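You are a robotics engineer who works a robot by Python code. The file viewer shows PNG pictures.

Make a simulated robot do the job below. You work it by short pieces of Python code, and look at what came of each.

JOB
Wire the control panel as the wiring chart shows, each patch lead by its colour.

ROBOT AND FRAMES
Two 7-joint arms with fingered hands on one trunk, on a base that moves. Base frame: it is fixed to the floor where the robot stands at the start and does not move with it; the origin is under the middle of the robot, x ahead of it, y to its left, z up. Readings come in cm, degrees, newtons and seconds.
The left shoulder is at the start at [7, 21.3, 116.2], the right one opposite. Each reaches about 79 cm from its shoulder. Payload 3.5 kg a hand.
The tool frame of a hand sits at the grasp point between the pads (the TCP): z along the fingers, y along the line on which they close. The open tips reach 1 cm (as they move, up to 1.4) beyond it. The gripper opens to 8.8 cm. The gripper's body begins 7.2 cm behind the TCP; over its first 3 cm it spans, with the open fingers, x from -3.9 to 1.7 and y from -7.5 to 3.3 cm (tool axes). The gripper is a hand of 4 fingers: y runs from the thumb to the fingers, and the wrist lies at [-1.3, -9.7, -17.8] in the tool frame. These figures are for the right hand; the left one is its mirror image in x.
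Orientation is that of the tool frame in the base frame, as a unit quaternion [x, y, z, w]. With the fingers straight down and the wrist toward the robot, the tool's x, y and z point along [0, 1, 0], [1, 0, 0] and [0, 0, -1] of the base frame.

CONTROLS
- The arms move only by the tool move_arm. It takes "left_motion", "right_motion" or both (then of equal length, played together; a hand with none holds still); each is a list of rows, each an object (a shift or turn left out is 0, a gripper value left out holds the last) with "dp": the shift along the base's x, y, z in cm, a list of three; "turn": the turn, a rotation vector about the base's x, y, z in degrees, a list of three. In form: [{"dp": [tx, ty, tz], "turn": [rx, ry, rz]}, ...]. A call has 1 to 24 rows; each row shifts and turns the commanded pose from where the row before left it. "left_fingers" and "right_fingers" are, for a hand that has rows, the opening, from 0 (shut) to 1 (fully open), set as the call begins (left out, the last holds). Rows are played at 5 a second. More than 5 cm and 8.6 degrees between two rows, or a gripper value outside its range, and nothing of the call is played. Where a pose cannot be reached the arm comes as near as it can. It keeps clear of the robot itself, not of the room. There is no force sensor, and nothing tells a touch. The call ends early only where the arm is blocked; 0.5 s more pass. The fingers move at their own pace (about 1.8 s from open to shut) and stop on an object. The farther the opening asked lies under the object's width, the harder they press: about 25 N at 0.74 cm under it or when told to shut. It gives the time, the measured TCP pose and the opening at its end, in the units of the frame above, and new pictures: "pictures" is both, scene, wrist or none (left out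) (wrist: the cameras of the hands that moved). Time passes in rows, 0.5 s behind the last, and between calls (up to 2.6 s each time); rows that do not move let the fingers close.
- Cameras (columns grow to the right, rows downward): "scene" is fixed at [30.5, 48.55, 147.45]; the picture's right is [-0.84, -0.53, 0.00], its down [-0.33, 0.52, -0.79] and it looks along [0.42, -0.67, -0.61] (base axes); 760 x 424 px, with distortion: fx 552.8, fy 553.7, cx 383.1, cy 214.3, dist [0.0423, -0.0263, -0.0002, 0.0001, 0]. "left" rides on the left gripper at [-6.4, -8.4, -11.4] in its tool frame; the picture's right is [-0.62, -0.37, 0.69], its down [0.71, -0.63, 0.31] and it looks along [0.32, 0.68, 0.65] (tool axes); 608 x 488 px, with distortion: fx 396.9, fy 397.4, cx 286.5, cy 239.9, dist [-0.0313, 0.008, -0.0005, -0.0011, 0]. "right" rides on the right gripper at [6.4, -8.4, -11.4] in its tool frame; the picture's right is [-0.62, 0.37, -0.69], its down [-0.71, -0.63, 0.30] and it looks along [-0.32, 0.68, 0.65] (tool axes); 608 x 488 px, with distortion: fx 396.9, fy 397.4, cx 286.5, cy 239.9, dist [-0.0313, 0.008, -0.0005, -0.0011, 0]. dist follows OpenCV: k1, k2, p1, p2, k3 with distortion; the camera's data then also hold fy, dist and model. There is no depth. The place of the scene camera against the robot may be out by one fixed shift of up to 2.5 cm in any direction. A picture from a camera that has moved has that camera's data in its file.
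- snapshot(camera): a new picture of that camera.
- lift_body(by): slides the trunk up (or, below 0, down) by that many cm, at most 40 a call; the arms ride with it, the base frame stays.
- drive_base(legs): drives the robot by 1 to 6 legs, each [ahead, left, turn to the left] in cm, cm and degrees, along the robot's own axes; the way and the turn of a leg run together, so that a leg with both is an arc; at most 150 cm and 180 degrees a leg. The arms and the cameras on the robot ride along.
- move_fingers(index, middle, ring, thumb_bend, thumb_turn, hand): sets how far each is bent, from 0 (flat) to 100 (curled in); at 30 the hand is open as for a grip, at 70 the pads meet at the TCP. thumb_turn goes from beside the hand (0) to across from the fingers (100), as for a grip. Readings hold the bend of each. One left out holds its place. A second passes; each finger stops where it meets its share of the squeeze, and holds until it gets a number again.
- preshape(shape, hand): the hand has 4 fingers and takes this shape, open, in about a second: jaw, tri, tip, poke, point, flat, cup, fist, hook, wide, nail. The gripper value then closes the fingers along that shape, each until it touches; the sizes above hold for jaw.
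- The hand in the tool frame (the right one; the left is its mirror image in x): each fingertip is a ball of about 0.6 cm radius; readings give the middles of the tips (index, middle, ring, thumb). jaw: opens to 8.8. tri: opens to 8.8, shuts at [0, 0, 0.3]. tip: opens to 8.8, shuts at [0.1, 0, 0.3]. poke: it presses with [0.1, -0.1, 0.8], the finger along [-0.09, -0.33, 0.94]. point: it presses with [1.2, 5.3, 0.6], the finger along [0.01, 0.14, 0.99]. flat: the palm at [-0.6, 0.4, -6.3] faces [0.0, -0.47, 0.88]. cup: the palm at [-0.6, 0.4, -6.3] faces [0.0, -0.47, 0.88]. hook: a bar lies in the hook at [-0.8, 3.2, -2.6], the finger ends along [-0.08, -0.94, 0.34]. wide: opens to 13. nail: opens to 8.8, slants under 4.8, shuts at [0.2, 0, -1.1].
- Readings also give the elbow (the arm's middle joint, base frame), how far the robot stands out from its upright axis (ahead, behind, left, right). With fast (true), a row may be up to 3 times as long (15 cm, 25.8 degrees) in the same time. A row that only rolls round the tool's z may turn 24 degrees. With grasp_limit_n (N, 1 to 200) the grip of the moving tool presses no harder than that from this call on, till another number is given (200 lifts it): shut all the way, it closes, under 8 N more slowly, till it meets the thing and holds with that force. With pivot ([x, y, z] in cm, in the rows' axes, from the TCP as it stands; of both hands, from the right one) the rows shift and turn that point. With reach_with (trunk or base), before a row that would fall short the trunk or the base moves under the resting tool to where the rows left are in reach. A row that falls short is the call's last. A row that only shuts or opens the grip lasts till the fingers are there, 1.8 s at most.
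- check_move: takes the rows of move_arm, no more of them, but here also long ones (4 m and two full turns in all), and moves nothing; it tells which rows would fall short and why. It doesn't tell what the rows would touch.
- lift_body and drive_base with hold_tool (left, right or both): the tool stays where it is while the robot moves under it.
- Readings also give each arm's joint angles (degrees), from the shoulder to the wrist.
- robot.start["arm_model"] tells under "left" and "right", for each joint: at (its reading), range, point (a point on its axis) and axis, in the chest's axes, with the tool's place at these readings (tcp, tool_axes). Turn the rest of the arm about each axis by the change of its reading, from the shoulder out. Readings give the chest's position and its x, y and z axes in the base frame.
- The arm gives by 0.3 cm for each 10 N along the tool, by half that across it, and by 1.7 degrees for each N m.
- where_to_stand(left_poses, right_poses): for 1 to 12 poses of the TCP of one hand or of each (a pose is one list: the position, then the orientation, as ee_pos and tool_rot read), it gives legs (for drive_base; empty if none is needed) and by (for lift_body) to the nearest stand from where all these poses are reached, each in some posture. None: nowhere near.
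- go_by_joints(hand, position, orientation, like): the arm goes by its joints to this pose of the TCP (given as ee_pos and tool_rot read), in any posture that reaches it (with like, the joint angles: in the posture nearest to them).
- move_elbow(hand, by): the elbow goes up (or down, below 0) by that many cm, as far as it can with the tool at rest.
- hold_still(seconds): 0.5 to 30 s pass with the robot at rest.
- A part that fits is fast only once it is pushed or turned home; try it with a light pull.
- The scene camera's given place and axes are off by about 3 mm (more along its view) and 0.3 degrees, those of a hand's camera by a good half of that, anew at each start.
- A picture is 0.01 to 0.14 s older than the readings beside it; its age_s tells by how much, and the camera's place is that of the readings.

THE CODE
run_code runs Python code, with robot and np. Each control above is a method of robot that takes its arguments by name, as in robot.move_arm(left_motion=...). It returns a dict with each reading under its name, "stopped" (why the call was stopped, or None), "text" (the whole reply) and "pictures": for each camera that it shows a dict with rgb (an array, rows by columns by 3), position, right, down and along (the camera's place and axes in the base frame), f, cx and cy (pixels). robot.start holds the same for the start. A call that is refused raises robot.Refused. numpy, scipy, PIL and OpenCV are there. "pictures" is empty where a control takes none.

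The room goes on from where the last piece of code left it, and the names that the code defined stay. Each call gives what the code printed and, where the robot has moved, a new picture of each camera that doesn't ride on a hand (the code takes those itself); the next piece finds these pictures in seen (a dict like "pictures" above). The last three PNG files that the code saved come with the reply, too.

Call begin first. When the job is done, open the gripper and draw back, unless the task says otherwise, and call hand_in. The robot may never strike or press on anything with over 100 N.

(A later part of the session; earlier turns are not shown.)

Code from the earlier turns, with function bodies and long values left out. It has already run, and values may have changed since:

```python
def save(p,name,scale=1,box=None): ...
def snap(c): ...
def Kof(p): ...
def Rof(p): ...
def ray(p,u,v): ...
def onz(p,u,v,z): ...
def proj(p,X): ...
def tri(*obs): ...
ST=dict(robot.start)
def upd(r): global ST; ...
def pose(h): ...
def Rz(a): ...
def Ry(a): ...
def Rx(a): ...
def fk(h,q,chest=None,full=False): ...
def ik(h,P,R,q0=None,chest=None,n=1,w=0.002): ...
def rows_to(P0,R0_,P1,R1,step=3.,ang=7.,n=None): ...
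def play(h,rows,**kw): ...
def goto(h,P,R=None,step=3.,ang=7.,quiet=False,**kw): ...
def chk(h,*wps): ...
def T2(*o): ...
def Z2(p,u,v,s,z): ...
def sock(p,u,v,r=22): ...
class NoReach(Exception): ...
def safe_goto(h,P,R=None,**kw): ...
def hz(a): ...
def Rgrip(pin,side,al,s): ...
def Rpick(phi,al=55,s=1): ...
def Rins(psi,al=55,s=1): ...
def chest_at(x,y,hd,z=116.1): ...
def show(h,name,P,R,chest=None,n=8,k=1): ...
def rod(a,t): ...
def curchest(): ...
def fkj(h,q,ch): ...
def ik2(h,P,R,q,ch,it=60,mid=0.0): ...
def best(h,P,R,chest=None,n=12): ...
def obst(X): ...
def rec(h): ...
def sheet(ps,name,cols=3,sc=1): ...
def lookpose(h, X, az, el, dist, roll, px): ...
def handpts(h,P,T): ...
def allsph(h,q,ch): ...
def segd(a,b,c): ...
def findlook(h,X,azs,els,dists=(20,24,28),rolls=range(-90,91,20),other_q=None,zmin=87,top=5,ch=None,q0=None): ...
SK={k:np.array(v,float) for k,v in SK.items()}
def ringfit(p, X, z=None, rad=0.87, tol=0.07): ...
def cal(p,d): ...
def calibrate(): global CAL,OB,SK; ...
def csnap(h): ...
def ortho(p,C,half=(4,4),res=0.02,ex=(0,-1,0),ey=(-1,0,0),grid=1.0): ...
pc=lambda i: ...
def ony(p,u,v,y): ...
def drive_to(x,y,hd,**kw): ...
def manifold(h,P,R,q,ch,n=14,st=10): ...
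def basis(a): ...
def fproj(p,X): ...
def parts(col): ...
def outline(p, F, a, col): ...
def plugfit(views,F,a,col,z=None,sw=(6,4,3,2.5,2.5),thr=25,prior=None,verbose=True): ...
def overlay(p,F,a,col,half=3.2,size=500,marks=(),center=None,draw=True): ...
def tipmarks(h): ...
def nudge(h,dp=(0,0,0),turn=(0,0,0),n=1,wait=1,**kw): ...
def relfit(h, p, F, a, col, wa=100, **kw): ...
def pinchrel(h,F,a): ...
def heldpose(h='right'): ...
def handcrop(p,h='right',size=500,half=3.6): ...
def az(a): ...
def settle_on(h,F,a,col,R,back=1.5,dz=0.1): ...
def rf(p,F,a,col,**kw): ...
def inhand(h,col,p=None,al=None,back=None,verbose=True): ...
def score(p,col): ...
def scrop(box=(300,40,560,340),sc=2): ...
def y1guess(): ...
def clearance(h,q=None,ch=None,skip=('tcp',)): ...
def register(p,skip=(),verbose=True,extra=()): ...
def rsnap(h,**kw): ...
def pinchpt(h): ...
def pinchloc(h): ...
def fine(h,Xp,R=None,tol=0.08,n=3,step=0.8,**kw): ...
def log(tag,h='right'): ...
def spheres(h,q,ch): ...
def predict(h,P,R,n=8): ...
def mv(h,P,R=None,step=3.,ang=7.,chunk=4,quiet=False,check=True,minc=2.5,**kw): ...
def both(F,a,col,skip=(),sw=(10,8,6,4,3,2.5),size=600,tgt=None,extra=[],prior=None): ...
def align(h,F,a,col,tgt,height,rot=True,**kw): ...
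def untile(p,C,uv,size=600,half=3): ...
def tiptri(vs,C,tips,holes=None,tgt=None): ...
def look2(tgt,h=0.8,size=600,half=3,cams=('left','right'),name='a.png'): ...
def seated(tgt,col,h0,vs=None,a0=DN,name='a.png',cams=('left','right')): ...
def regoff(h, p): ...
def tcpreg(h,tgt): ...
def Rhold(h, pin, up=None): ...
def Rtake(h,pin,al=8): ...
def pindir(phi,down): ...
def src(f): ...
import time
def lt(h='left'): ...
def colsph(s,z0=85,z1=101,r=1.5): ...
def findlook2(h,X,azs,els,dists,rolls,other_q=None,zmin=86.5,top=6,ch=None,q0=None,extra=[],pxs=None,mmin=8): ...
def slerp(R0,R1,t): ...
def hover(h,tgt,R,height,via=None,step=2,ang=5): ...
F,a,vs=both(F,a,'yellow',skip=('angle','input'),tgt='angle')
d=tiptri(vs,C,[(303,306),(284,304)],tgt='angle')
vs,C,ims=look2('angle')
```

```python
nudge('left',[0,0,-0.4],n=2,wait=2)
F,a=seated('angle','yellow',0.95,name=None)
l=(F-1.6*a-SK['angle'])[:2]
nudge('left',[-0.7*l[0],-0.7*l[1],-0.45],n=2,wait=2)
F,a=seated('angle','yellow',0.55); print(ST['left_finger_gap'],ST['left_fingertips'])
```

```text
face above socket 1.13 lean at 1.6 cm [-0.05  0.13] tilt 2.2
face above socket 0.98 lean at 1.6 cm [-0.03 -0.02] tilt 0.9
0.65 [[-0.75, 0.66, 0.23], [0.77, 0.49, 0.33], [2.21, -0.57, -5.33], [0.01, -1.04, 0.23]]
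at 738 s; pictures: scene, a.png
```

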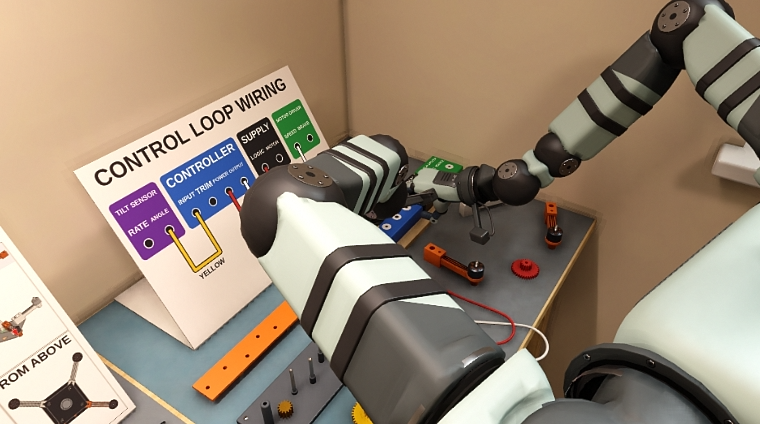

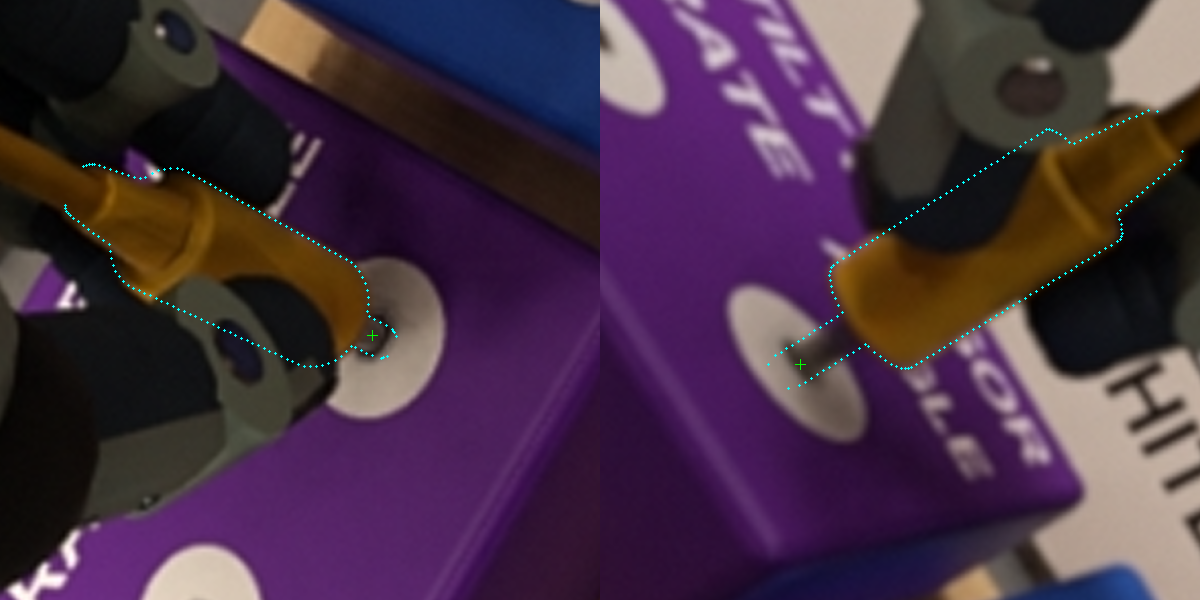

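```python
play('left',[{}]*3,fingers=0.0,grasp_limit_n=9)
print(ST['left_finger_gap'],ST['left_fingertips'])
F,a=seated('angle','yellow',0.95,name=None)
w=0.08
rows=[{'dp':[w,0,-0.04]},{'dp':[-w,w,-0.04]},{'dp':[-w,-w,-0.05]},{'dp':[w,-w,-0.05]},{'dp':[w,w,-0.05]},{'dp':[-w,0,-0.05]},{},{}]
play('left',rows)
vs=[rsnap(c,skip=('angle','input'),verbose=False) for c in ('left','right')]
F,a=seated('angle','yellow',0.8,vs=vs); print(ST['left_finger_gap'],ST['left_fingertips'],regoff('left',vs[0])-F)
```

```text
0.58 [[-0.67, 0.63, 0.33], [0.7, 0.49, 0.31], [2.19, -0.37, -5.5], [-0.07, -1.06, 0.1]]
face above socket 0.99 lean at 1.6 cm [ 0.01 -0.02] tilt 0.9
face above socket 0.71 lean at 1.6 cm [ 0.05 -0.04] tilt 1.7
0.52 [[-0.76, 0.68, 0.31], [0.7, 0.49, 0.31], [2.15, -0.41, -5.53], [-0.12, -1.06, 0.23]] [-0.17 -0.04  1.66]
at 741 s; pictures: scene, a.png
```

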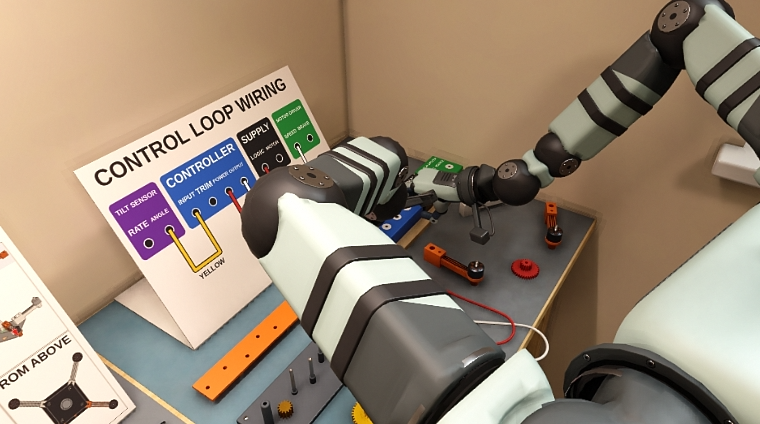

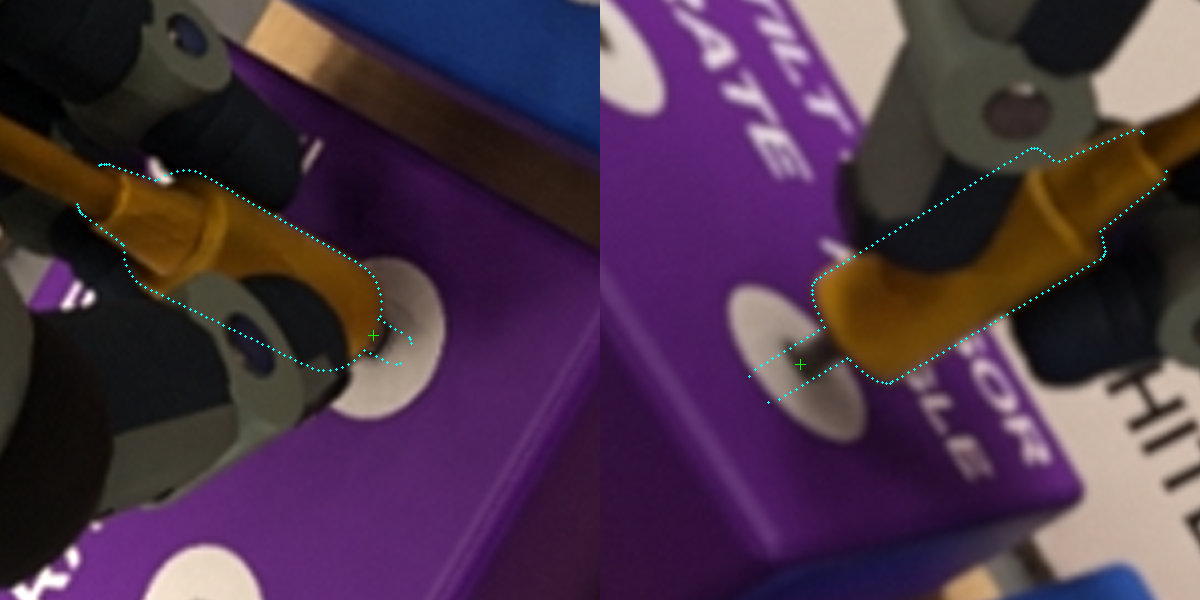

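```python
def wig(h,dz,dxy=(0,0),w=0.08):
    pat=[(w,0),(-w,w),(-w,-w),(w,-w),(w,w),(-w,0)]
    play(h,[{'dp':[x+dxy[0]/6,y+dxy[1]/6,-dz/6]} for x,y in pat]+[{},{}])
def stat(h,tgt,col,h0,skip=(),name='a.png'):
    vs=[rsnap(c,skip=(tgt,)+tuple(skip),verbose=False) for c in ('left','right')]
    F,a=seated(tgt,col,h0,vs=vs,name=name); X=regoff(h,vs[0 if h=='left' else 1])
    print('   gap',ST[h+'_finger_gap'],np.array(ST[h+'_fingertips'])[[0,1,3]].tolist(),'pinch-F',X-F)
    return F,a,X
for k in range(2):
    l=(F-1.6*a-SK['angle'])[:2]
    wig('left',0.3,-0.6*l)
    F,a,X=stat('left','angle','yellow',F[2]-83.9-0.2,skip=('input',))
```

```text
face above socket 0.60 lean at 1.6 cm [ 0.07 -0.01] tilt 1.9
   gap 0.58 [[-0.76, 0.68, 0.31], [0.7, 0.49, 0.31], [-0.03, -0.95, 0.27]] pinch-F [0.05 0.12 1.61]
face above socket 0.53 lean at 1.6 cm [ 0.04 -0.02] tilt 1.3
   gap 0.59 [[-0.76, 0.68, 0.31], [0.7, 0.49, 0.31], [-0.03, -0.95, 0.27]] pinch-F [-0.13  0.27  1.72]
at 744 s; pictures: scene, a.png
```

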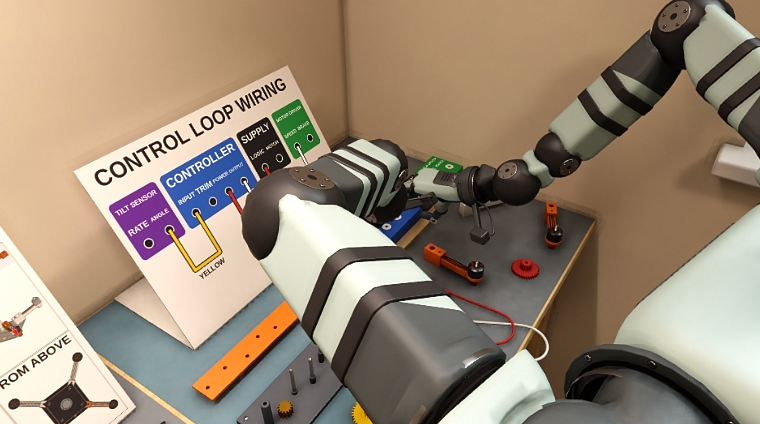

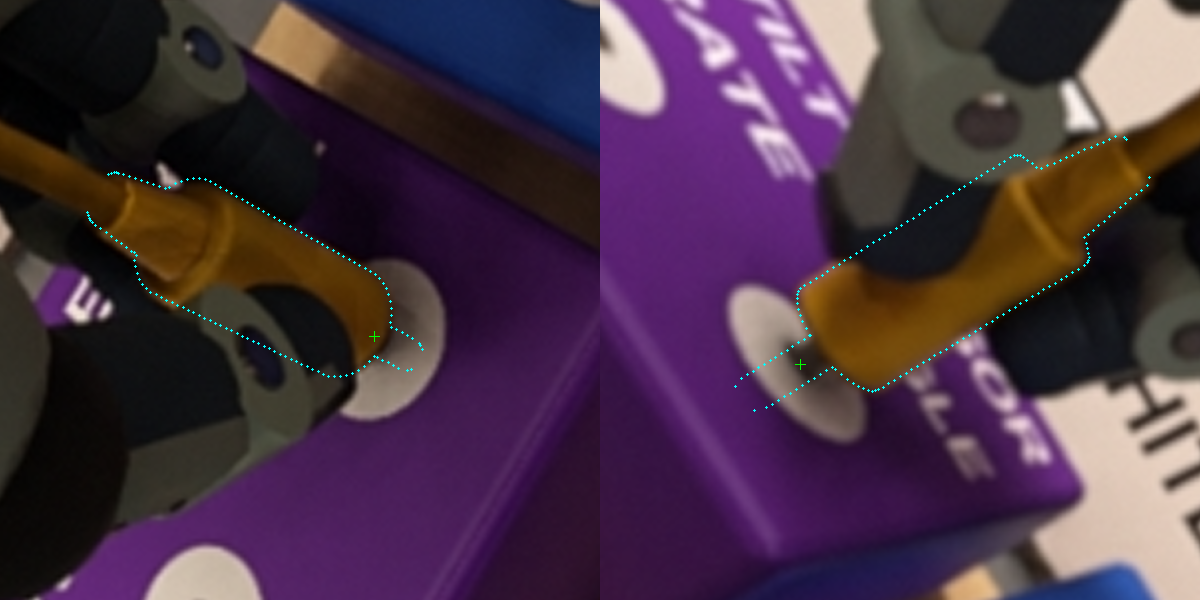

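```python
for k in range(2):
    l=(F-1.6*a-SK['angle'])[:2]
    wig('left',0.28,-0.6*l,w=0.06)
    F,a,X=stat('left','angle','yellow',F[2]-83.9-0.15,skip=('input',))
    if F[2]-83.9<0.1 or X[2]-F[2]<1.1: break
```

```text
face above socket 0.45 lean at 1.6 cm [ 0.08 -0.07] tilt 2.6
   gap 0.59 [[-0.76, 0.68, 0.31], [0.7, 0.49, 0.31], [-0.02, -1.03, 0.21]] pinch-F [-0.01  0.14  1.55]
face above socket 0.43 lean at 1.6 cm [ 0.06 -0.03] tilt 1.8
   gap 0.59 [[-0.76, 0.68, 0.31], [0.7, 0.49, 0.31], [-0.02, -1.03, 0.21]] pinch-F [0.03 0.23 1.25]
at 747 s; pictures: scene, a.png
```

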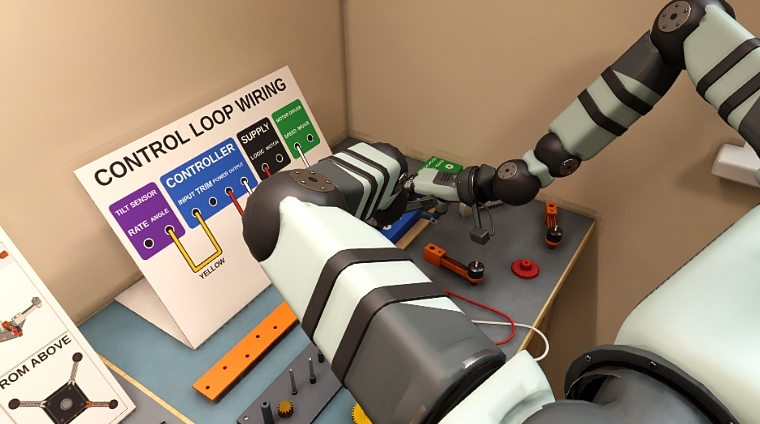

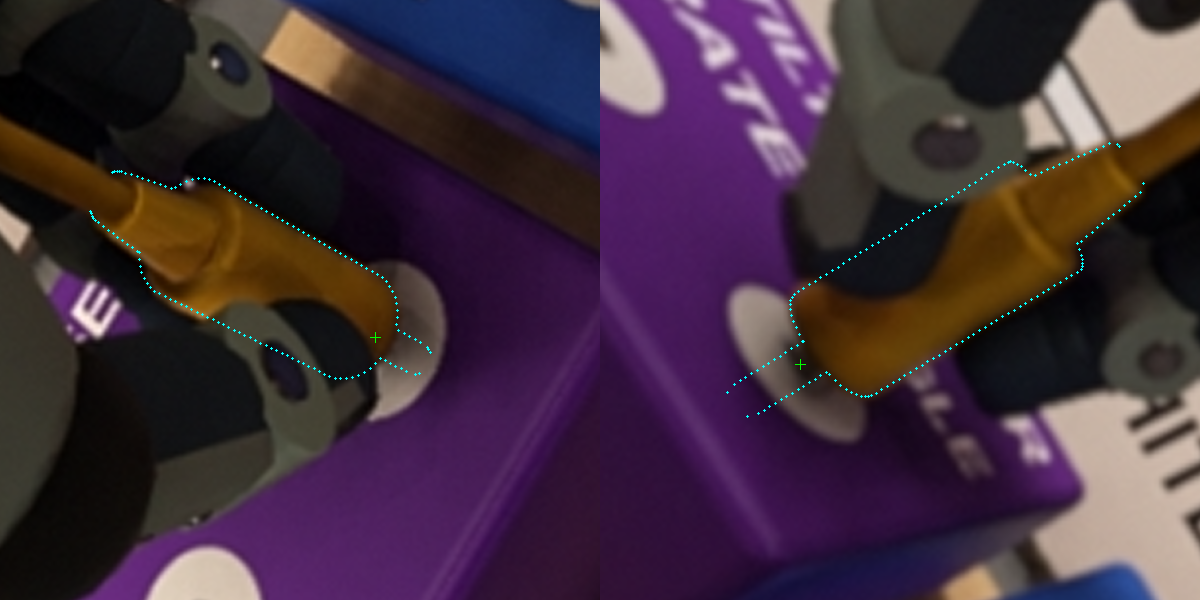

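```python
def to_boot(h,tgt,col,F,a,psi,skip=(),al=6,back=3.2):
    s=1 if h=='left' else -1
    nudge(h,[0,0,0.25],wait=0)
    play(h,[{}]*4,fingers=0.3)
    F,a,X=stat(h,tgt,col,F[2]-83.9,skip=skip,name=None)
    off=X-pinchpt(h)
    G=F-back*a
    fine(h,G-off,Rins(psi,al,s),n=1,step=0.5)
    F,a,X=stat(h,tgt,col,F[2]-83.9,skip=skip,name=None)
    d=F-back*a-X
    if np.linalg.norm(d)>0.1: nudge(h,d*0.9,wait=1)
    play(h,[{}]*5,fingers=0.0,grasp_limit_n=6)
    return stat(h,tgt,col,F[2]-83.9,skip=skip)
F,a,X=to_boot('left','angle','yellow',F,a,-112,skip=('input',))
```

```text
face above socket 0.40 lean at 1.6 cm [-0.07 -0.02] tilt 2.0
   gap 2.62 [[-0.72, 1.96, 0.32], [0.69, 1.92, 0.4], [0.03, -1.99, 0.28]] pinch-F [0.01 0.25 1.03]
  pinch [73.05 -9.66 87.4 ] err [-0.03 -0.1  -0.07] 0.2 gap 2.62 (8.3, 'palm', 'panel')
face above socket 0.39 lean at 1.6 cm [-0.11 -0.01] tilt 2.3
   gap 2.62 [[-0.72, 1.96, 0.32], [0.69, 1.92, 0.4], [0.03, -1.99, 0.28]] pinch-F [-0.21 -0.18  3.14]
face above socket 0.35 lean at 1.6 cm [0.1  0.01] tilt 2.8
   gap 0.03 [[-0.67, 0.37, 0.17], [0.76, 0.76, 0.54], [-0.03, -0.7, 0.22]] pinch-F [-0.13 -0.16  3.44]
at 754 s; pictures: scene, a.png
```

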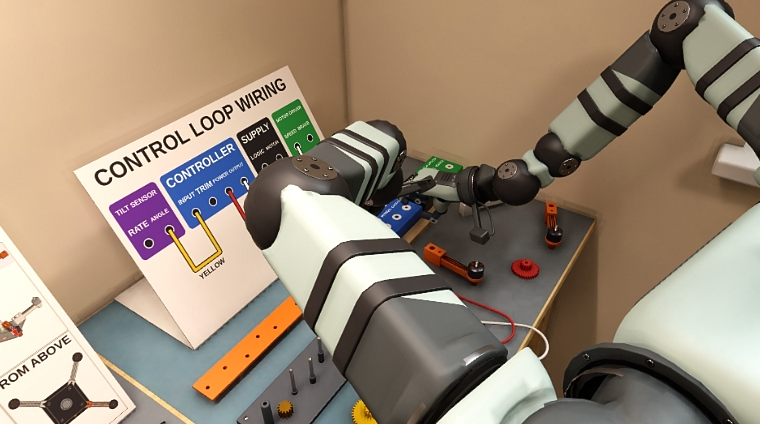

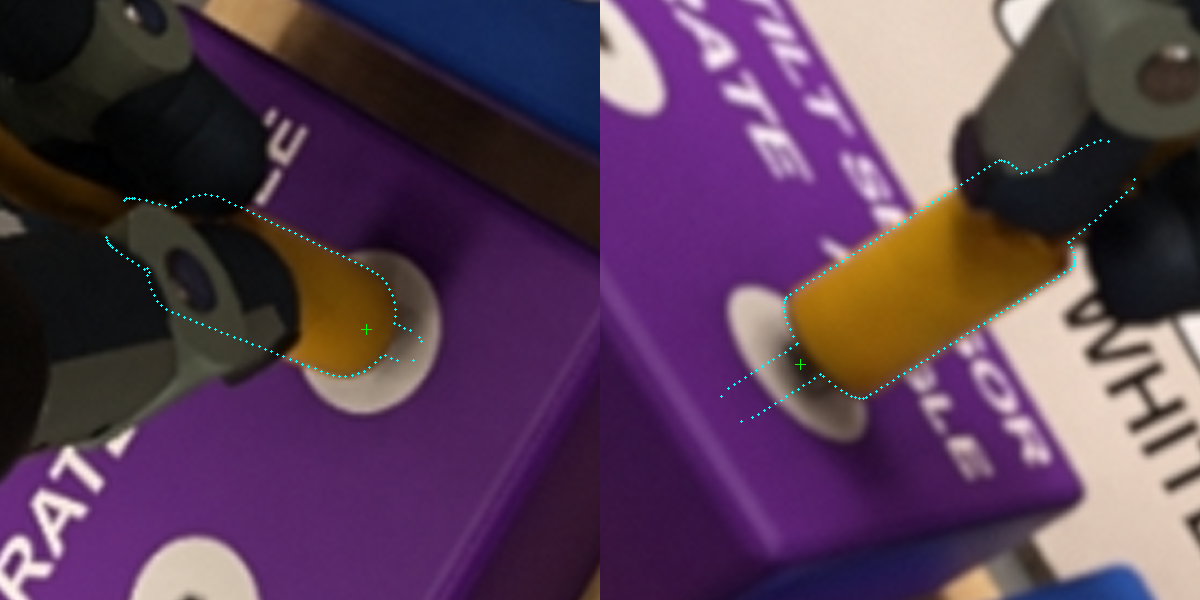

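```python
def press(h,tgt,col,F,a,skip=(),steps=(0.3,0.25,0.2,0.2,0.2,0.15),minback=2.3):
    tot=0
    for dz in steps:
        l=(F-1.6*a-SK[tgt])[:2]
        nudge(h,[-0.5*l[0],-0.5*l[1],-dz],n=2,wait=1); tot+=dz
        print('cmd %.2f'%tot,end=' ')
        F,a,X=stat(h,tgt,col,max(0,F[2]-83.9-0.1),skip=skip)
        if F[2]-83.9<0.08 or X[2]-F[2]<minback: break
    return F,a,X,tot
F,a,X,tot=press('left','angle','yellow',F,a,skip=('input',))
```

```text
cmd 0.30 face above socket 0.39 lean at 1.6 cm [0.04 0.01] tilt 1.2
   gap 0.0 [[-0.7, 0.29, 0.23], [0.76, 0.76, 0.54], [-0.09, -0.67, 0.31]] pinch-F [-0.09 -0.17  3.32]
cmd 0.55 face above socket 0.39 lean at 1.6 cm [ 0.04 -0.  ] tilt 1.2
   gap 0.0 [[-0.7, 0.29, 0.23], [0.82, 0.83, 0.53], [-0.09, -0.67, 0.31]] pinch-F [-0.11 -0.08  3.2 ]
cmd 0.75 face above socket 0.37 lean at 1.6 cm [ 0.07 -0.01] tilt 2.1
   gap 0.0 [[-0.7, 0.29, 0.23], [0.82, 0.83, 0.53], [-0.05, -0.67, 0.19]] pinch-F [-0.3  -0.02  3.11]
cmd 0.95 face above socket 0.10 lean at 1.6 cm [ 0.07 -0.01] tilt 2.2
   gap 0.01 [[-0.7, 0.29, 0.23], [0.82, 0.83, 0.53], [-0.09, -0.6, 0.18]] pinch-F [-0.19 -0.1   3.  ]
cmd 1.15 face above socket 0.02 lean at 1.6 cm [-0.01 -0.03] tilt 1.0
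   gap 0.01 [[-0.7, 0.29, 0.23], [0.82, 0.83, 0.53], [-0.09, -0.6, 0.18]] pinch-F [-0.12 -0.06  3.03]
at 758 s; pictures: scene, a.png
```

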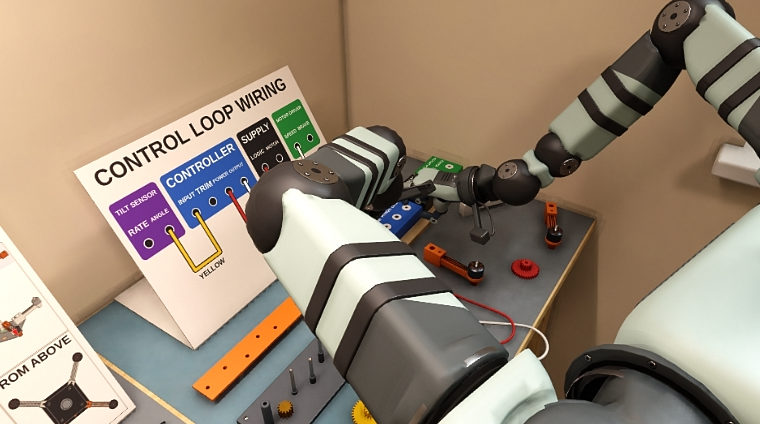

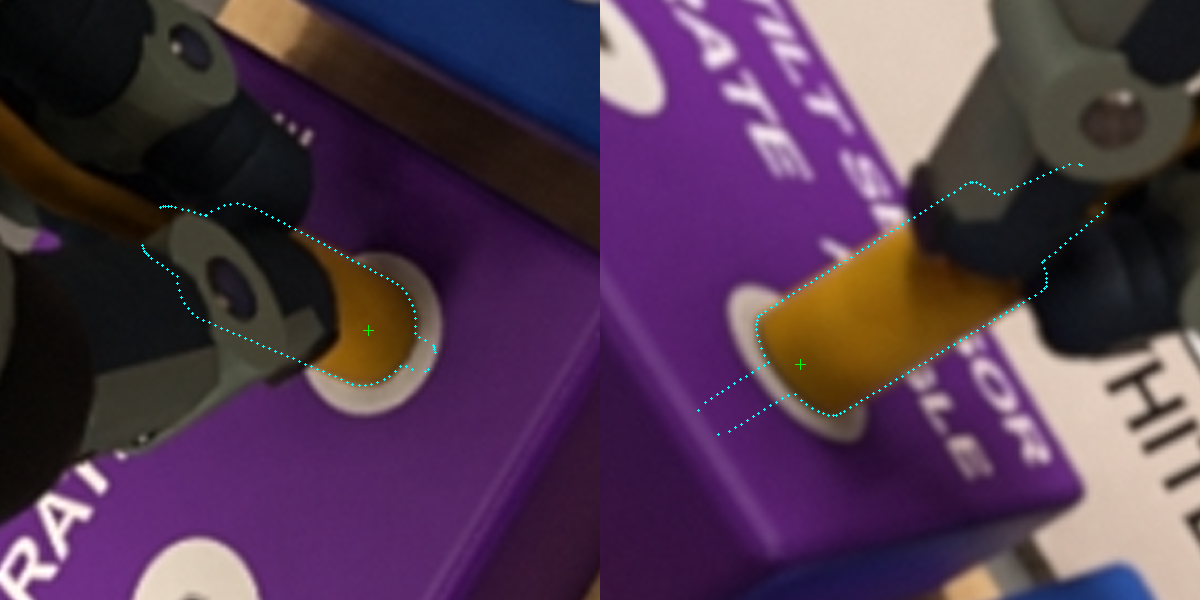

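```python
nudge('left',[0,0,-0.15],wait=1)
F,a,X=stat('left','angle','yellow',0.0,skip=('input',),name=None)
nudge('left',[0,0,0.6],n=2,wait=0)
play('left',[{}]*4,fingers=0.36)
nudge('left',hz(68)*3+[0,0,1.0],n=3,wait=0)
nudge('left',hz(80)*3+[0,0,2.0],n=2,wait=1)
vs=[rsnap(c,skip=('angle','input'),verbose=False) for c in ('left','right')]
seated('angle','yellow',0,vs=vs); seated('input','yellow',0,vs=vs,name='b.png')
sheet(vs,'w.png',cols=2)
```

```text
face above socket 0.02 lean at 1.6 cm [-0.02 -0.02] tilt 0.9
   gap 0.02 [[-0.7, 0.29, 0.23], [0.82, 0.83, 0.53], [-0.09, -0.6, 0.18]] pinch-F [-0.13 -0.06  3.  ]
face above socket 0.00 lean at 1.6 cm [-0.04 -0.02] tilt 1.0
face above socket -0.01 lean at 1.6 cm [-0.02  0.02] tilt 0.4
at 763 s; pictures: scene, a.png, b.png, w.png
```

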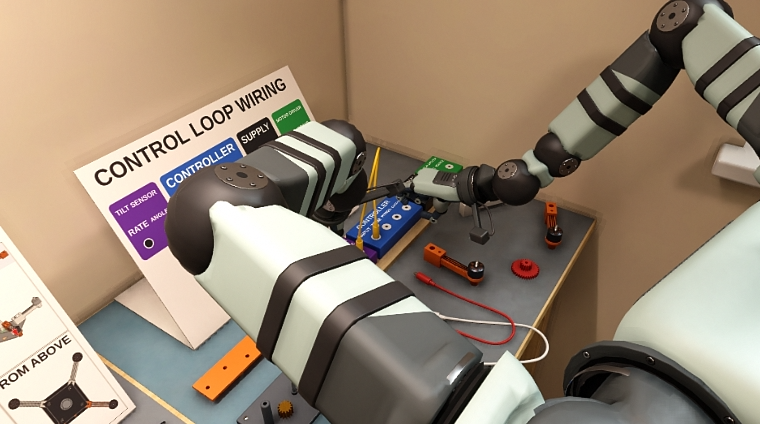

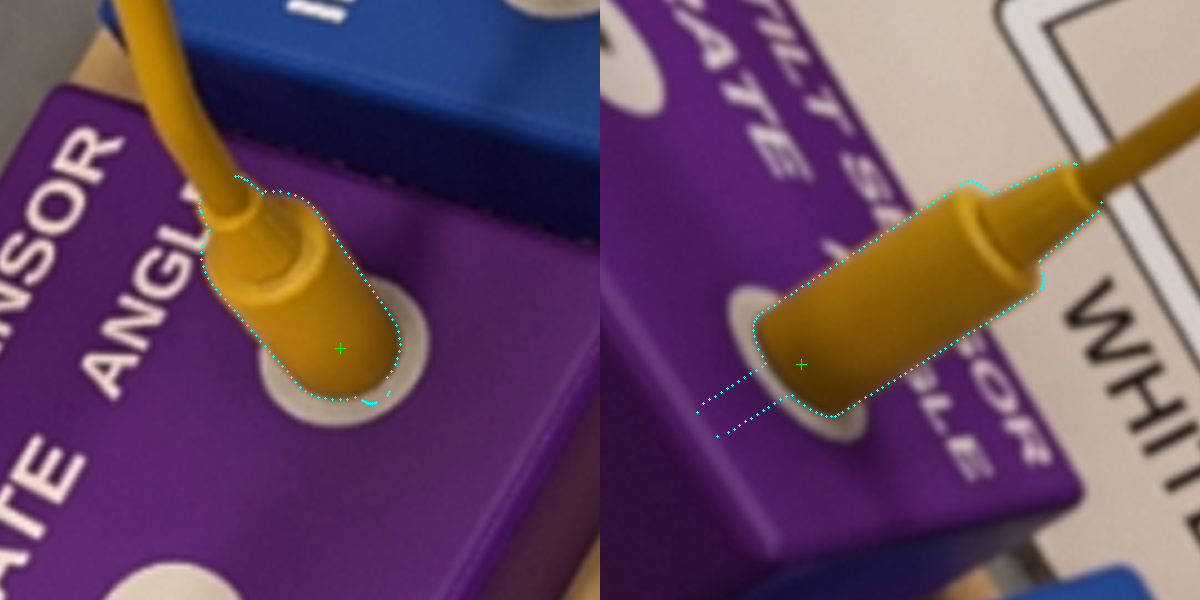

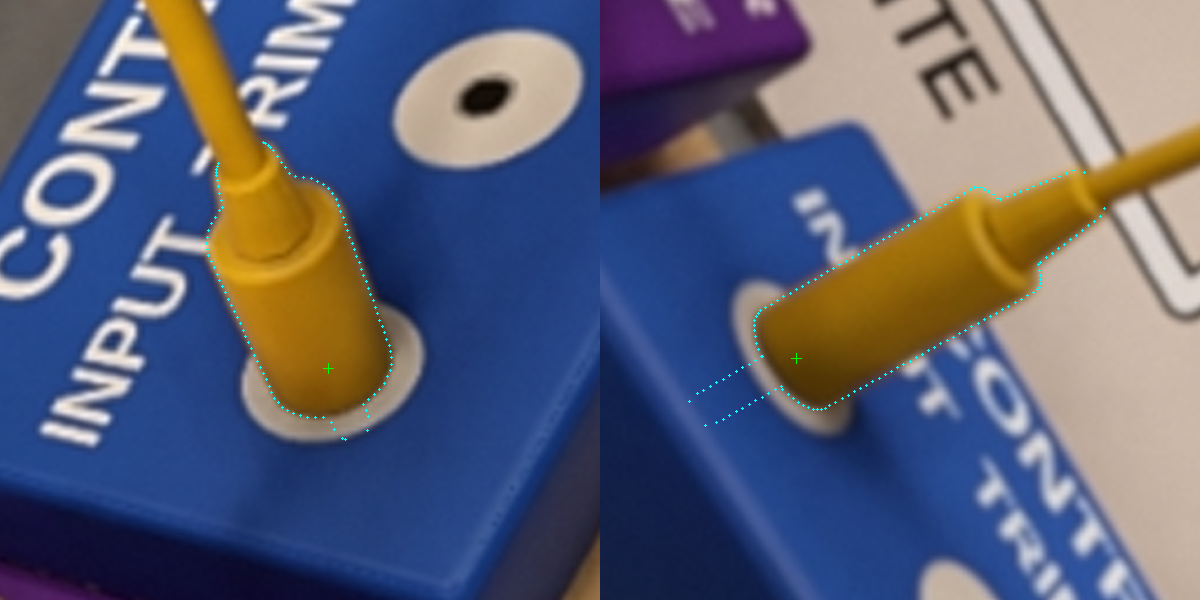

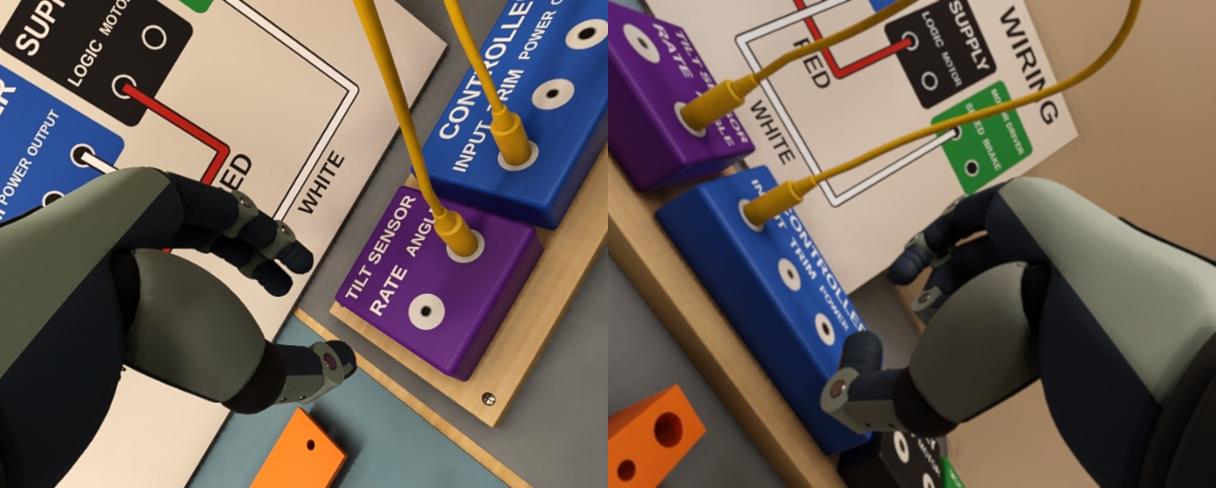

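```python
mv('left',[68,6,98],step=2.5)
t0=time.time(); OUT={}
for tgt in ('logic','speed'):
  for b in [(20,8,-20),(20,8,-30),(20,2,-20),(20,2,-30),(24,8,-35),(24,2,-35),(24,12,-40),(18,-2,-25),(26,6,-45)]:
    ch=chest_at(*b); bb=None
    for psi in (-110,-125,-140):
        rr=best('left',SK[tgt]+[0,0,2.2],Rins(psi,11,1),ch,n=3)
        if rr and (bb is None or rr[0][0]>bb[1]): bb=(psi,rr[0][0],rr[0][1])
    if bb is None: print(tgt,b,'none'); continue
    print(tgt,b,'psi',bb[0],'margin %.0f'%bb[1],bb[2].round(0))
    res=findlook2('right',SK[tgt]+[0,0,1.5],azs=(-30,-15,0,15),els=(18,26,34),dists=(22,27,32),rolls=range(-150,61,20),other_q=bb[2],ch=ch,top=2,zmin=86,q0=[100,30,35,105,-20,40,-70])
    OUT[tgt,b]=(bb,res)
print(time.time()-t0)
```

```text
left [68.1   5.82 98.03] err [ 0.1  -0.18  0.03] 0.1 q [114.  33.  74. 114.  66.  19. -11.] elb [ 57.  37. 126.] gap 3.19 [(21.2, 'palm', 'panel'), (22.3, 'upper', 'scenecam')]
logic (20, 8, -20) none
logic (20, 8, -30) psi -140 margin 19 [ 92.  -4.  58.  48.  31.  -5. -42.]
28 {'az': 0, 'el': 26, 'dist': 22, 'roll': -90, 'px': (250, 110), 'm': 47, 'cl': 3.3} [ 66. -37.  89.] [116.  24.  29.  97.   7.  21. -86.]
30 {'az': 15, 'el': 26, 'dist': 22, 'roll': -110, 'px': (250, 110), 'm': 39, 'cl': 3.9} [ 69. -38.  92.] [ 118.   16.   15.   92.  -14.   15. -110.]
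logic (20, 2, -20) psi -140 margin 16 [ 92.  -7.  61.  51.  31.  -5. -46.]
39 {'az': -30, 'el': 26, 'dist': 22, 'roll': -10, 'px': (110, 280), 'm': 18, 'cl': 3.6} [ 64. -31.  88.] [101.  12.  12. 117. -48.  97. -26.]
43 {'az': -30, 'el': 18, 'dist': 22, 'roll': -30, 'px': (110, 280), 'm': 12, 'cl': 8.5} [ 64. -31.  89.] [102.  -6.  -6. 115. -60. 103. -35.]
logic (20, 2, -30) psi -140 margin 33 [ 96.  10.  60.  70.  30.   4. -42.]
32 {'az': -30, 'el': 18, 'dist': 22, 'roll': -30, 'px': (110, 280), 'm': 20, 'cl': 6.5} [ 64. -31.  89.] [101.  -3.  10. 108. -48.  94. -41.]
51 {'az': -30, 'el': 34, 'dist': 22, 'roll': -50, 'px': (110, 90), 'm': 11, 'cl': 4.0} [ 61. -33.  90.] [109.   7.  52. 108.  73.  40.  19.]
logic (24, 8, -35) psi -140 margin 30 [ 95.   7.  61.  68.  34.   7. -36.]
30 {'az': 15, 'el': 26, 'dist': 22, 'roll': -110, 'px': (250, 110), 'm': 38, 'cl': 3.7} [ 69. -38.  92.] [ 119.   15.   16.   96.  -16.   17. -113.]
31 {'az': 0, 'el': 34, 'dist': 22, 'roll': -90, 'px': (250, 110), 'm': 42, 'cl': 4.0} [ 66. -37.  90.] [118.  19.  35.  96.  17.  13. -85.]
logic (24, 2, -35) psi -140 margin 41 [ 99.  18.  59.  85.  32.  14. -35.]
51 {'az': -30, 'el': 26, 'dist': 27, 'roll': -30, 'px': (110, 280), 'm': 16, 'cl': 4.0} [ 61. -29.  92.] [111.   0.  18. 128. -36.  94. -37.]
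52 {'az': -30, 'el': 34, 'dist': 22, 'roll': -50, 'px': (110, 90), 'm': 10, 'cl': 4.2} [ 61. -33.  90.] [111.   3.  52. 113.  74.  40.  24.]
logic (24, 12, -40) psi -140 margin 29 [ 95.   6.  60.  62.  34.   5. -34.]
22 {'az': -30, 'el': 18, 'dist': 22, 'roll': -50, 'px': (130, 170), 'm': 36, 'cl': 4.2} [ 63. -32.  88.] [ 97.  26.  38. 108. -21.  66. -70.]
22 {'az': -15, 'el': 18, 'dist': 22, 'roll': -70, 'px': (110, 90), 'm': 38, 'cl': 4.4} [ 63. -36.  90.] [107.  26.  30. 106. -18.  55. -83.]
logic (18, -2, -25) psi -140 margin 33 [ 95.  10.  59.  68.  29.  -0. -46.]
46 {'az': 0, 'el': 18, 'dist': 27, 'roll': -150, 'px': (110, 280), 'm': 19, 'cl': 4.4} [ 62. -26.  93.] [ 122.    0.   14.  125.  -33.   53. -153.]
59 {'az': -15, 'el': 26, 'dist': 32, 'roll': -150, 'px': (110, 280), 'm': 17, 'cl': 6.0} [ 60. -22.  97.] [123.   1.  55. 127.  53.  46. -88.]
logic (26, 6, -45) psi -140 margin 48 [101.  25.  56.  91.  34.  18. -28.]
30 {'az': 15, 'el': 26, 'dist': 22, 'roll': -110, 'px': (250, 110), 'm': 30, 'cl': 3.8} [ 69. -38.  92.] [ 116.    7.   26.   93.  -11.   16. -114.]
33 {'az': 0, 'el': 34, 'dist': 22, 'roll': -90, 'px': (250, 110), 'm': 32, 'cl': 3.6} [ 66. -37.  90.] [114.   9.  43.  92.  21.  12. -86.]
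speed (20, 8, -20) none
speed (20, 8, -30) none
speed (20, 2, -20) none
speed (20, 2, -30) psi -140 margin 11 [ 90. -12.  52.  34.  30. -13. -39.]
57 {'az': -30, 'el': 18, 'dist': 32, 'roll': -150, 'px': (110, 280), 'm': 16, 'cl': 9.6} [ 61. -27.  95.] [116.  -4.  49. 122.  68.  57. -71.]
62 {'az': -15, 'el': 18, 'dist': 32, 'roll': -150, 'px': (110, 280), 'm': 12, 'cl': 4.9} [ 59. -30.  95.] [ 126.    5.   13.  132.  -27.   59. -147.]
speed (24, 8, -35) psi -140 margin 4 [ 88. -19.  43.  24.  28. -18. -29.]
36 {'az': -30, 'el': 18, 'dist': 27, 'roll': -150, 'px': (110, 280), 'm': 27, 'cl': 9.5} [ 66. -29.  93.] [ 119.    5.   33.  117.   19.   56. -113.]
56 {'az': -30, 'el': 18, 'dist': 32, 'roll': -150, 'px': (110, 280), 'm': 17, 'cl': 8.1} [ 61. -27.  95.] [ 118.    9.   43.  127.   40.   63. -101.]
speed (24, 2, -35) psi -140 margin 24 [ 94.   1.  61.  60.  34.   4. -37.]
39 {'az': -30, 'el': 18, 'dist': 27, 'roll': -150, 'px': (110, 280), 'm': 25, 'cl': 4.7} [ 66. -29.  93.] [111.   2.  50. 117.  50.  60. -96.]
56 {'az': -30, 'el': 26, 'dist': 32, 'roll': -150, 'px': (110, 280), 'm': 19, 'cl': 6.7} [ 63. -28.  97.] [123.   1.  54. 125.  54.  44. -85.]
speed (24, 12, -40) none
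speed (18, -2, -25) psi -140 margin 10 [ 90. -13.  52.  34.  28. -16. -42.]
63 {'az': 0, 'el': 18, 'dist': 32, 'roll': -150, 'px': (250, 110), 'm': 12, 'cl': 5.6} [ 57. -41.  97.] [ 130.   -9.    1.  132.   -5.   77. -105.]
64 {'az': -15, 'el': 18, 'dist': 32, 'roll': -110, 'px': (130, 170), 'm': 8, 'cl': 6.0} [ 57. -37.  97.] [132.  -2.   4. 136. -20.  77. -85.]
speed (26, 6, -45) psi -140 margin 32 [ 96.   9.  59.  66.  36.   9. -30.]
40 {'az': -30, 'el': 18, 'dist': 27, 'roll': -150, 'px': (110, 280), 'm': 22, 'cl': 7.6} [ 66. -29.  93.] [ 115.   -1.   43.  113.   23.   55. -117.]
52 {'az': -30, 'el': 26, 'dist': 32, 'roll': -150, 'px': (110, 280), 'm': 23, 'cl': 7.2} [ 63. -28.  97.] [ 122.    3.   53.  121.   38.   43. -107.]
55.475428104400635
at 766 s; pictures: scene
```

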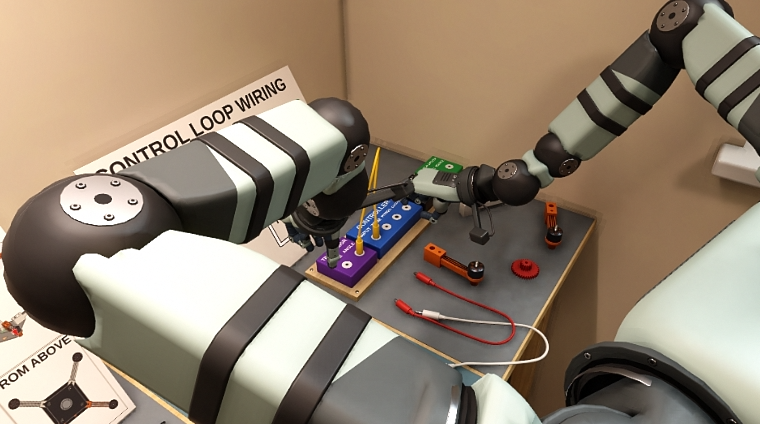

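```python
def arch(s1,s2,top=103,r=1.0):
    A,B=SK[s1],SK[s2]; o=colsph(s1,85,top-2,r)+colsph(s2,85,top-2,r)
    return o+[(np.r_[(A+(B-A)*t)[:2],top-1.5],r+0.5) for t in np.linspace(0,1,5)]
YA=arch('angle','input')
t0=time.time(); OUT={}
for tgt in ('power','logic','speed'):
  ex=YA+(arch('power','logic') if tgt=='speed' else [])
  for b in [(17,13,-18),(20,12,-30),(22,12,-40),(20,5,-25),(24,6,-35),(26,8,-45)]:
    ch=chest_at(*b); cands=[]
    for psi in (30,45,60,75,90):
        for m,q,pts in best('right',SK[tgt]+[0,0,2.2],Rins(psi,11,-1),ch,n=3)[:1]:
            cands.append((psi,round(m),clearance('right',q,ch)[0][0],q))
    print(tgt,b,[(c[0],c[1],c[2]) for c in cands])
    ok=[c for c in cands if c[2]>3.5 and c[1]>12]
    if not ok: continue
    c=max(ok,key=lambda c:min(c[1],25)+min(c[2],7)*3+c[0]*0.1)
    print('   use',c[0],c[3].round(0))
    res=findlook2('left',SK[tgt]+[0,0,1.5],azs=(-50,-35,-20,-5),els=(16,24),dists=(22,27,32),rolls=range(-70,151,20),other_q=c[3],ch=ch,top=2,zmin=86,extra=ex,q0=[100,10,60,90,40,20,-30])
    OUT[tgt,b]=(c,res)
print(time.time()-t0)
```

```text
power (17, 13, -18) [(30, 27, 6.3), (45, 38, 6.3), (60, 46, 6.3), (75, 49, 6.3), (90, 50, 6.3)]
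   use 90 [102.  27.  45.  72.  17.  -7. -47.]
32 {'az': -35, 'el': 16, 'dist': 27, 'roll': 70, 'px': (330, 110), 'm': 24, 'cl': 8.7} [66. -8. 87.] [ 97.   1.  61.  98.  52.  55. -32.]
33 {'az': -35, 'el': 24, 'dist': 27, 'roll': 50, 'px': (330, 110), 'm': 29, 'cl': 8.4} [65. -8. 87.] [ 98.   6.  62.  99.  44.  43. -22.]
power (20, 12, -30) [(30, 20, 6.3), (45, 27, 6.3), (60, 33, 6.3), (75, 36, 6.3), (90, 35, 6.3)]
   use 90 [ 99.  12.  48.  67.  18. -10. -47.]
36 {'az': -35, 'el': 24, 'dist': 27, 'roll': 50, 'px': (330, 110), 'm': 28, 'cl': 8.4} [65. -8. 87.] [106.  13.  53. 116.  55.  49.   4.]
37 {'az': -35, 'el': 16, 'dist': 27, 'roll': 50, 'px': (450, 170), 'm': 23, 'cl': 9.5} [67. -8. 89.] [ 86.  24.  64. 119.  42.  92. -28.]
power (22, 12, -40) [(30, 10, 6.3), (45, 17, 6.3), (60, 22, 6.3), (75, 24, 6.3), (90, 23, 6.3)]
   use 90 [ 96.   0.  52.  58.  20. -14. -50.]
48 {'az': -35, 'el': 24, 'dist': 27, 'roll': 50, 'px': (330, 110), 'm': 17, 'cl': 8.4} [65. -8. 87.] [114.   9.  41. 127.  63.  50.  32.]
49 {'az': -50, 'el': 16, 'dist': 27, 'roll': 50, 'px': (480, 90), 'm': 13, 'cl': 7.7} [71. -4. 89.] [108.  27.  30. 131.  35.  88.  -9.]
power (20, 5, -25) [(30, 16, 6.3), (45, 25, 6.3), (60, 32, 6.3), (75, 37, 5.4), (90, 38, 4.7)]
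   use 60 [101.   9.  57.  83.  44.  21.  -8.]
42 {'az': -35, 'el': 24, 'dist': 27, 'roll': 50, 'px': (330, 110), 'm': 19, 'cl': 8.4} [65. -8. 87.] [106.  21.  52. 125.  49.  54.  -7.]
44 {'az': -35, 'el': 16, 'dist': 27, 'roll': 50, 'px': (450, 170), 'm': 17, 'cl': 9.5} [67. -8. 89.] [ 98.  21.  46. 127.  35.  92. -19.]
power (24, 6, -35) [(30, 11, 6.3), (45, 19, 6.3), (60, 26, 6.3), (75, 30, 5.8), (90, 32, 5.2)]
   use 60 [ 99.   3.  61.  83.  44.  21. -13.]
power (26, 8, -45) [(30, 5, 6.3), (45, 13, 6.3), (60, 19, 6.3), (75, 22, 6.3), (90, 22, 6.3)]
   use 90 [ 97.  -1.  58.  70.  25.  -4. -51.]
logic (17, 13, -18) [(30, 34, 6.3), (45, 46, 6.3), (60, 51, 6.3), (75, 52, 6.3), (90, 53, 6.3)]
   use 90 [ 99.  30.  41.  59.  12. -20. -52.]
40 {'az': -35, 'el': 24, 'dist': 27, 'roll': 30, 'px': (450, 170), 'm': 20, 'cl': 8.9} [ 66. -17.  89.] [ 87.  -3.  68.  85.  36.  63. -19.]
41 {'az': -35, 'el': 16, 'dist': 27, 'roll': 50, 'px': (450, 170), 'm': 17, 'cl': 9.5} [ 67. -17.  89.] [ 90.  -6.  59.  86.  27.  69. -36.]
logic (20, 12, -30) [(30, 28, 6.3), (45, 34, 6.3), (60, 38, 6.3), (75, 40, 6.3), (90, 39, 6.3)]
   use 90 [ 95.  16.  48.  53.  17. -22. -55.]
30 {'az': -35, 'el': 16, 'dist': 22, 'roll': 50, 'px': (480, 280), 'm': 20, 'cl': 8.4} [ 71. -22.  91.] [ 99.  -3.  36.  91.   1.  77. -39.]
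30 {'az': -20, 'el': 24, 'dist': 22, 'roll': 30, 'px': (480, 280), 'm': 23, 'cl': 8.6} [ 69. -22.  90.] [ 77.  -0.  75.  81.  45.  90. -13.]
logic (22, 12, -40) [(30, 16, 6.3), (45, 22, 6.3), (60, 26, 6.3), (75, 26, 6.3), (90, 24, 6.3)]
   use 90 [ 92.   1.  46.  40.  15. -29. -54.]
24 {'az': -35, 'el': 16, 'dist': 22, 'roll': 50, 'px': (480, 280), 'm': 27, 'cl': 8.4} [ 71. -22.  91.] [ 99.   8.  41. 102.  23.  88. -23.]
35 {'az': -50, 'el': 16, 'dist': 27, 'roll': 90, 'px': (450, 170), 'm': 27, 'cl': 10.3} [ 70. -18.  94.] [112.  11.  40. 117.  35.  75. -49.]
logic (20, 5, -25) [(30, 26, 6.3), (45, 36, 6.0), (60, 41, 3.6), (75, 44, 2.3), (90, 45, 2.0)]
   use 45 [101.  13.  53.  78.  47.  19.   0.]
34 {'az': -35, 'el': 16, 'dist': 27, 'roll': 50, 'px': (450, 170), 'm': 27, 'cl': 9.5} [ 67. -17.  89.] [ 87.  15.  63. 113.  41.  88. -28.]
35 {'az': -35, 'el': 24, 'dist': 27, 'roll': 50, 'px': (330, 110), 'm': 30, 'cl': 8.4} [ 65. -17.  87.] [103.   8.  58. 109.  54.  47.  -4.]
logic (24, 6, -35) [(30, 22, 6.3), (45, 29, 6.3), (60, 34, 4.2), (75, 36, 3.3), (90, 36, 3.4)]
   use 45 [100.   6.  57.  77.  47.  20.  -4.]
45 {'az': -50, 'el': 16, 'dist': 27, 'roll': 150, 'px': (480, 280), 'm': 18, 'cl': 10.3} [ 62. -24.  93.] [ 115.   -5.   43.  121.   29.   66. -108.]
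45 {'az': -35, 'el': 24, 'dist': 27, 'roll': 50, 'px': (330, 110), 'm': 19, 'cl': 8.4} [ 65. -17.  87.] [111.   0.  48. 120.  65.  46.  30.]
logic (26, 8, -45) [(30, 14, 6.3), (45, 21, 6.3), (60, 25, 6.3), (75, 26, 6.3), (90, 25, 6.3)]
   use 90 [ 97.   2.  50.  59.  17. -17. -53.]
39 {'az': -35, 'el': 16, 'dist': 22, 'roll': 50, 'px': (480, 280), 'm': 11, 'cl': 8.4} [ 71. -22.  91.] [ 90.  22.  53. 117.  39. 104. -21.]
51 {'az': -35, 'el': 24, 'dist': 27, 'roll': 70, 'px': (330, 110), 'm': 14, 'cl': 10.3} [ 66. -16.  89.] [121.  -8.  41. 124.  70.  32.  33.]
speed (17, 13, -18) [(30, 42, 4.2), (45, 51, 3.5), (60, 53, 2.9), (75, 47, 1.3), (90, 30, -1.4)]
   use 30 [99. 23. 44. 55. 42.  5. -4.]
46 {'az': -50, 'el': 24, 'dist': 32, 'roll': 10, 'px': (450, 170), 'm': 24, 'cl': 7.9} [ 65. -20.  89.] [ 85.   1.  66.  83.  12.  48. -26.]
47 {'az': -50, 'el': 24, 'dist': 32, 'roll': -10, 'px': (450, 170), 'm': 24, 'cl': 6.5} [ 64. -21.  87.] [ 80.   1.  67.  83.   8.  50. -12.]
speed (20, 12, -30) [(30, 31, 4.2), (45, 37, 3.5), (60, 38, 2.9), (75, 38, 1.3), (90, 9, -1.3)]
   use 30 [95.  8. 49. 47. 44.  4. -8.]
41 {'az': -50, 'el': 16, 'dist': 32, 'roll': 70, 'px': (330, 110), 'm': 28, 'cl': 9.6} [ 67. -20.  89.] [ 99.   5.  59.  96.  40.  49. -44.]
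41 {'az': -35, 'el': 16, 'dist': 27, 'roll': 50, 'px': (450, 170), 'm': 17, 'cl': 9.6} [ 67. -25.  89.] [ 85.  -6.  67.  80.  45.  75. -26.]
speed (22, 12, -40) [(30, 15, 4.2), (45, 21, 3.5), (60, 24, 2.9), (75, 16, 1.3)]
   use 30 [91. -8. 43. 32. 41. -6. -9.]
37 {'az': -35, 'el': 16, 'dist': 27, 'roll': 30, 'px': (480, 280), 'm': 22, 'cl': 8.9} [ 67. -27.  91.] [ 87.   4.  55.  92.  27.  93. -13.]
39 {'az': -35, 'el': 24, 'dist': 27, 'roll': 10, 'px': (480, 280), 'm': 23, 'cl': 8.5} [ 67. -26.  90.] [79. 10. 70. 92. 33. 92. -2.]
speed (20, 5, -25) [(30, 34, 4.2), (45, 43, 2.8), (60, 46, 1.4), (75, 48, 0.6), (90, 48, -1.6)]
   use 30 [100.  14.  50.  67.  50.  15.   6.]
34 {'az': -35, 'el': 16, 'dist': 27, 'roll': 50, 'px': (450, 170), 'm': 24, 'cl': 9.6} [ 67. -25.  89.] [ 86.   1.  67.  94.  45.  80. -26.]
37 {'az': -35, 'el': 24, 'dist': 27, 'roll': 30, 'px': (450, 170), 'm': 26, 'cl': 9.0} [ 66. -25.  89.] [83.  3. 75. 93. 55. 73. -6.]
speed (24, 6, -35) [(30, 30, 4.2), (45, 35, 3.5), (60, 39, 2.5), (75, 41, 0.8), (90, 38, -1.4)]
   use 30 [98.  7. 55. 65. 50. 16.  1.]
42 {'az': -35, 'el': 24, 'dist': 27, 'roll': 50, 'px': (330, 110), 'm': 19, 'cl': 8.5} [ 65. -25.  87.] [104.  -4.  57. 100.  64.  40.  15.]
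43 {'az': -35, 'el': 16, 'dist': 27, 'roll': 50, 'px': (450, 170), 'm': 18, 'cl': 9.6} [ 67. -25.  89.] [ 71.  13.  83. 104.  49.  97. -37.]
speed (26, 8, -45) [(30, 19, 4.2), (45, 24, 3.5), (60, 27, 2.9), (75, 27, 1.3), (90, 23, -1.4)]
   use 30 [ 94.  -4.  60.  52.  49.  13. -10.]
53 {'az': -50, 'el': 24, 'dist': 32, 'roll': 50, 'px': (330, 110), 'm': 20, 'cl': 9.8} [ 66. -20.  89.] [112.  18.  50. 124.  55.  49.   5.]
53 {'az': -50, 'el': 24, 'dist': 32, 'roll': 30, 'px': (330, 110), 'm': 19, 'cl': 7.9} [ 64. -21.  87.] [101.  29.  55. 125.  42.  58.   2.]
60.423314809799194
at 766 s; pictures: none, as the robot has not moved
```

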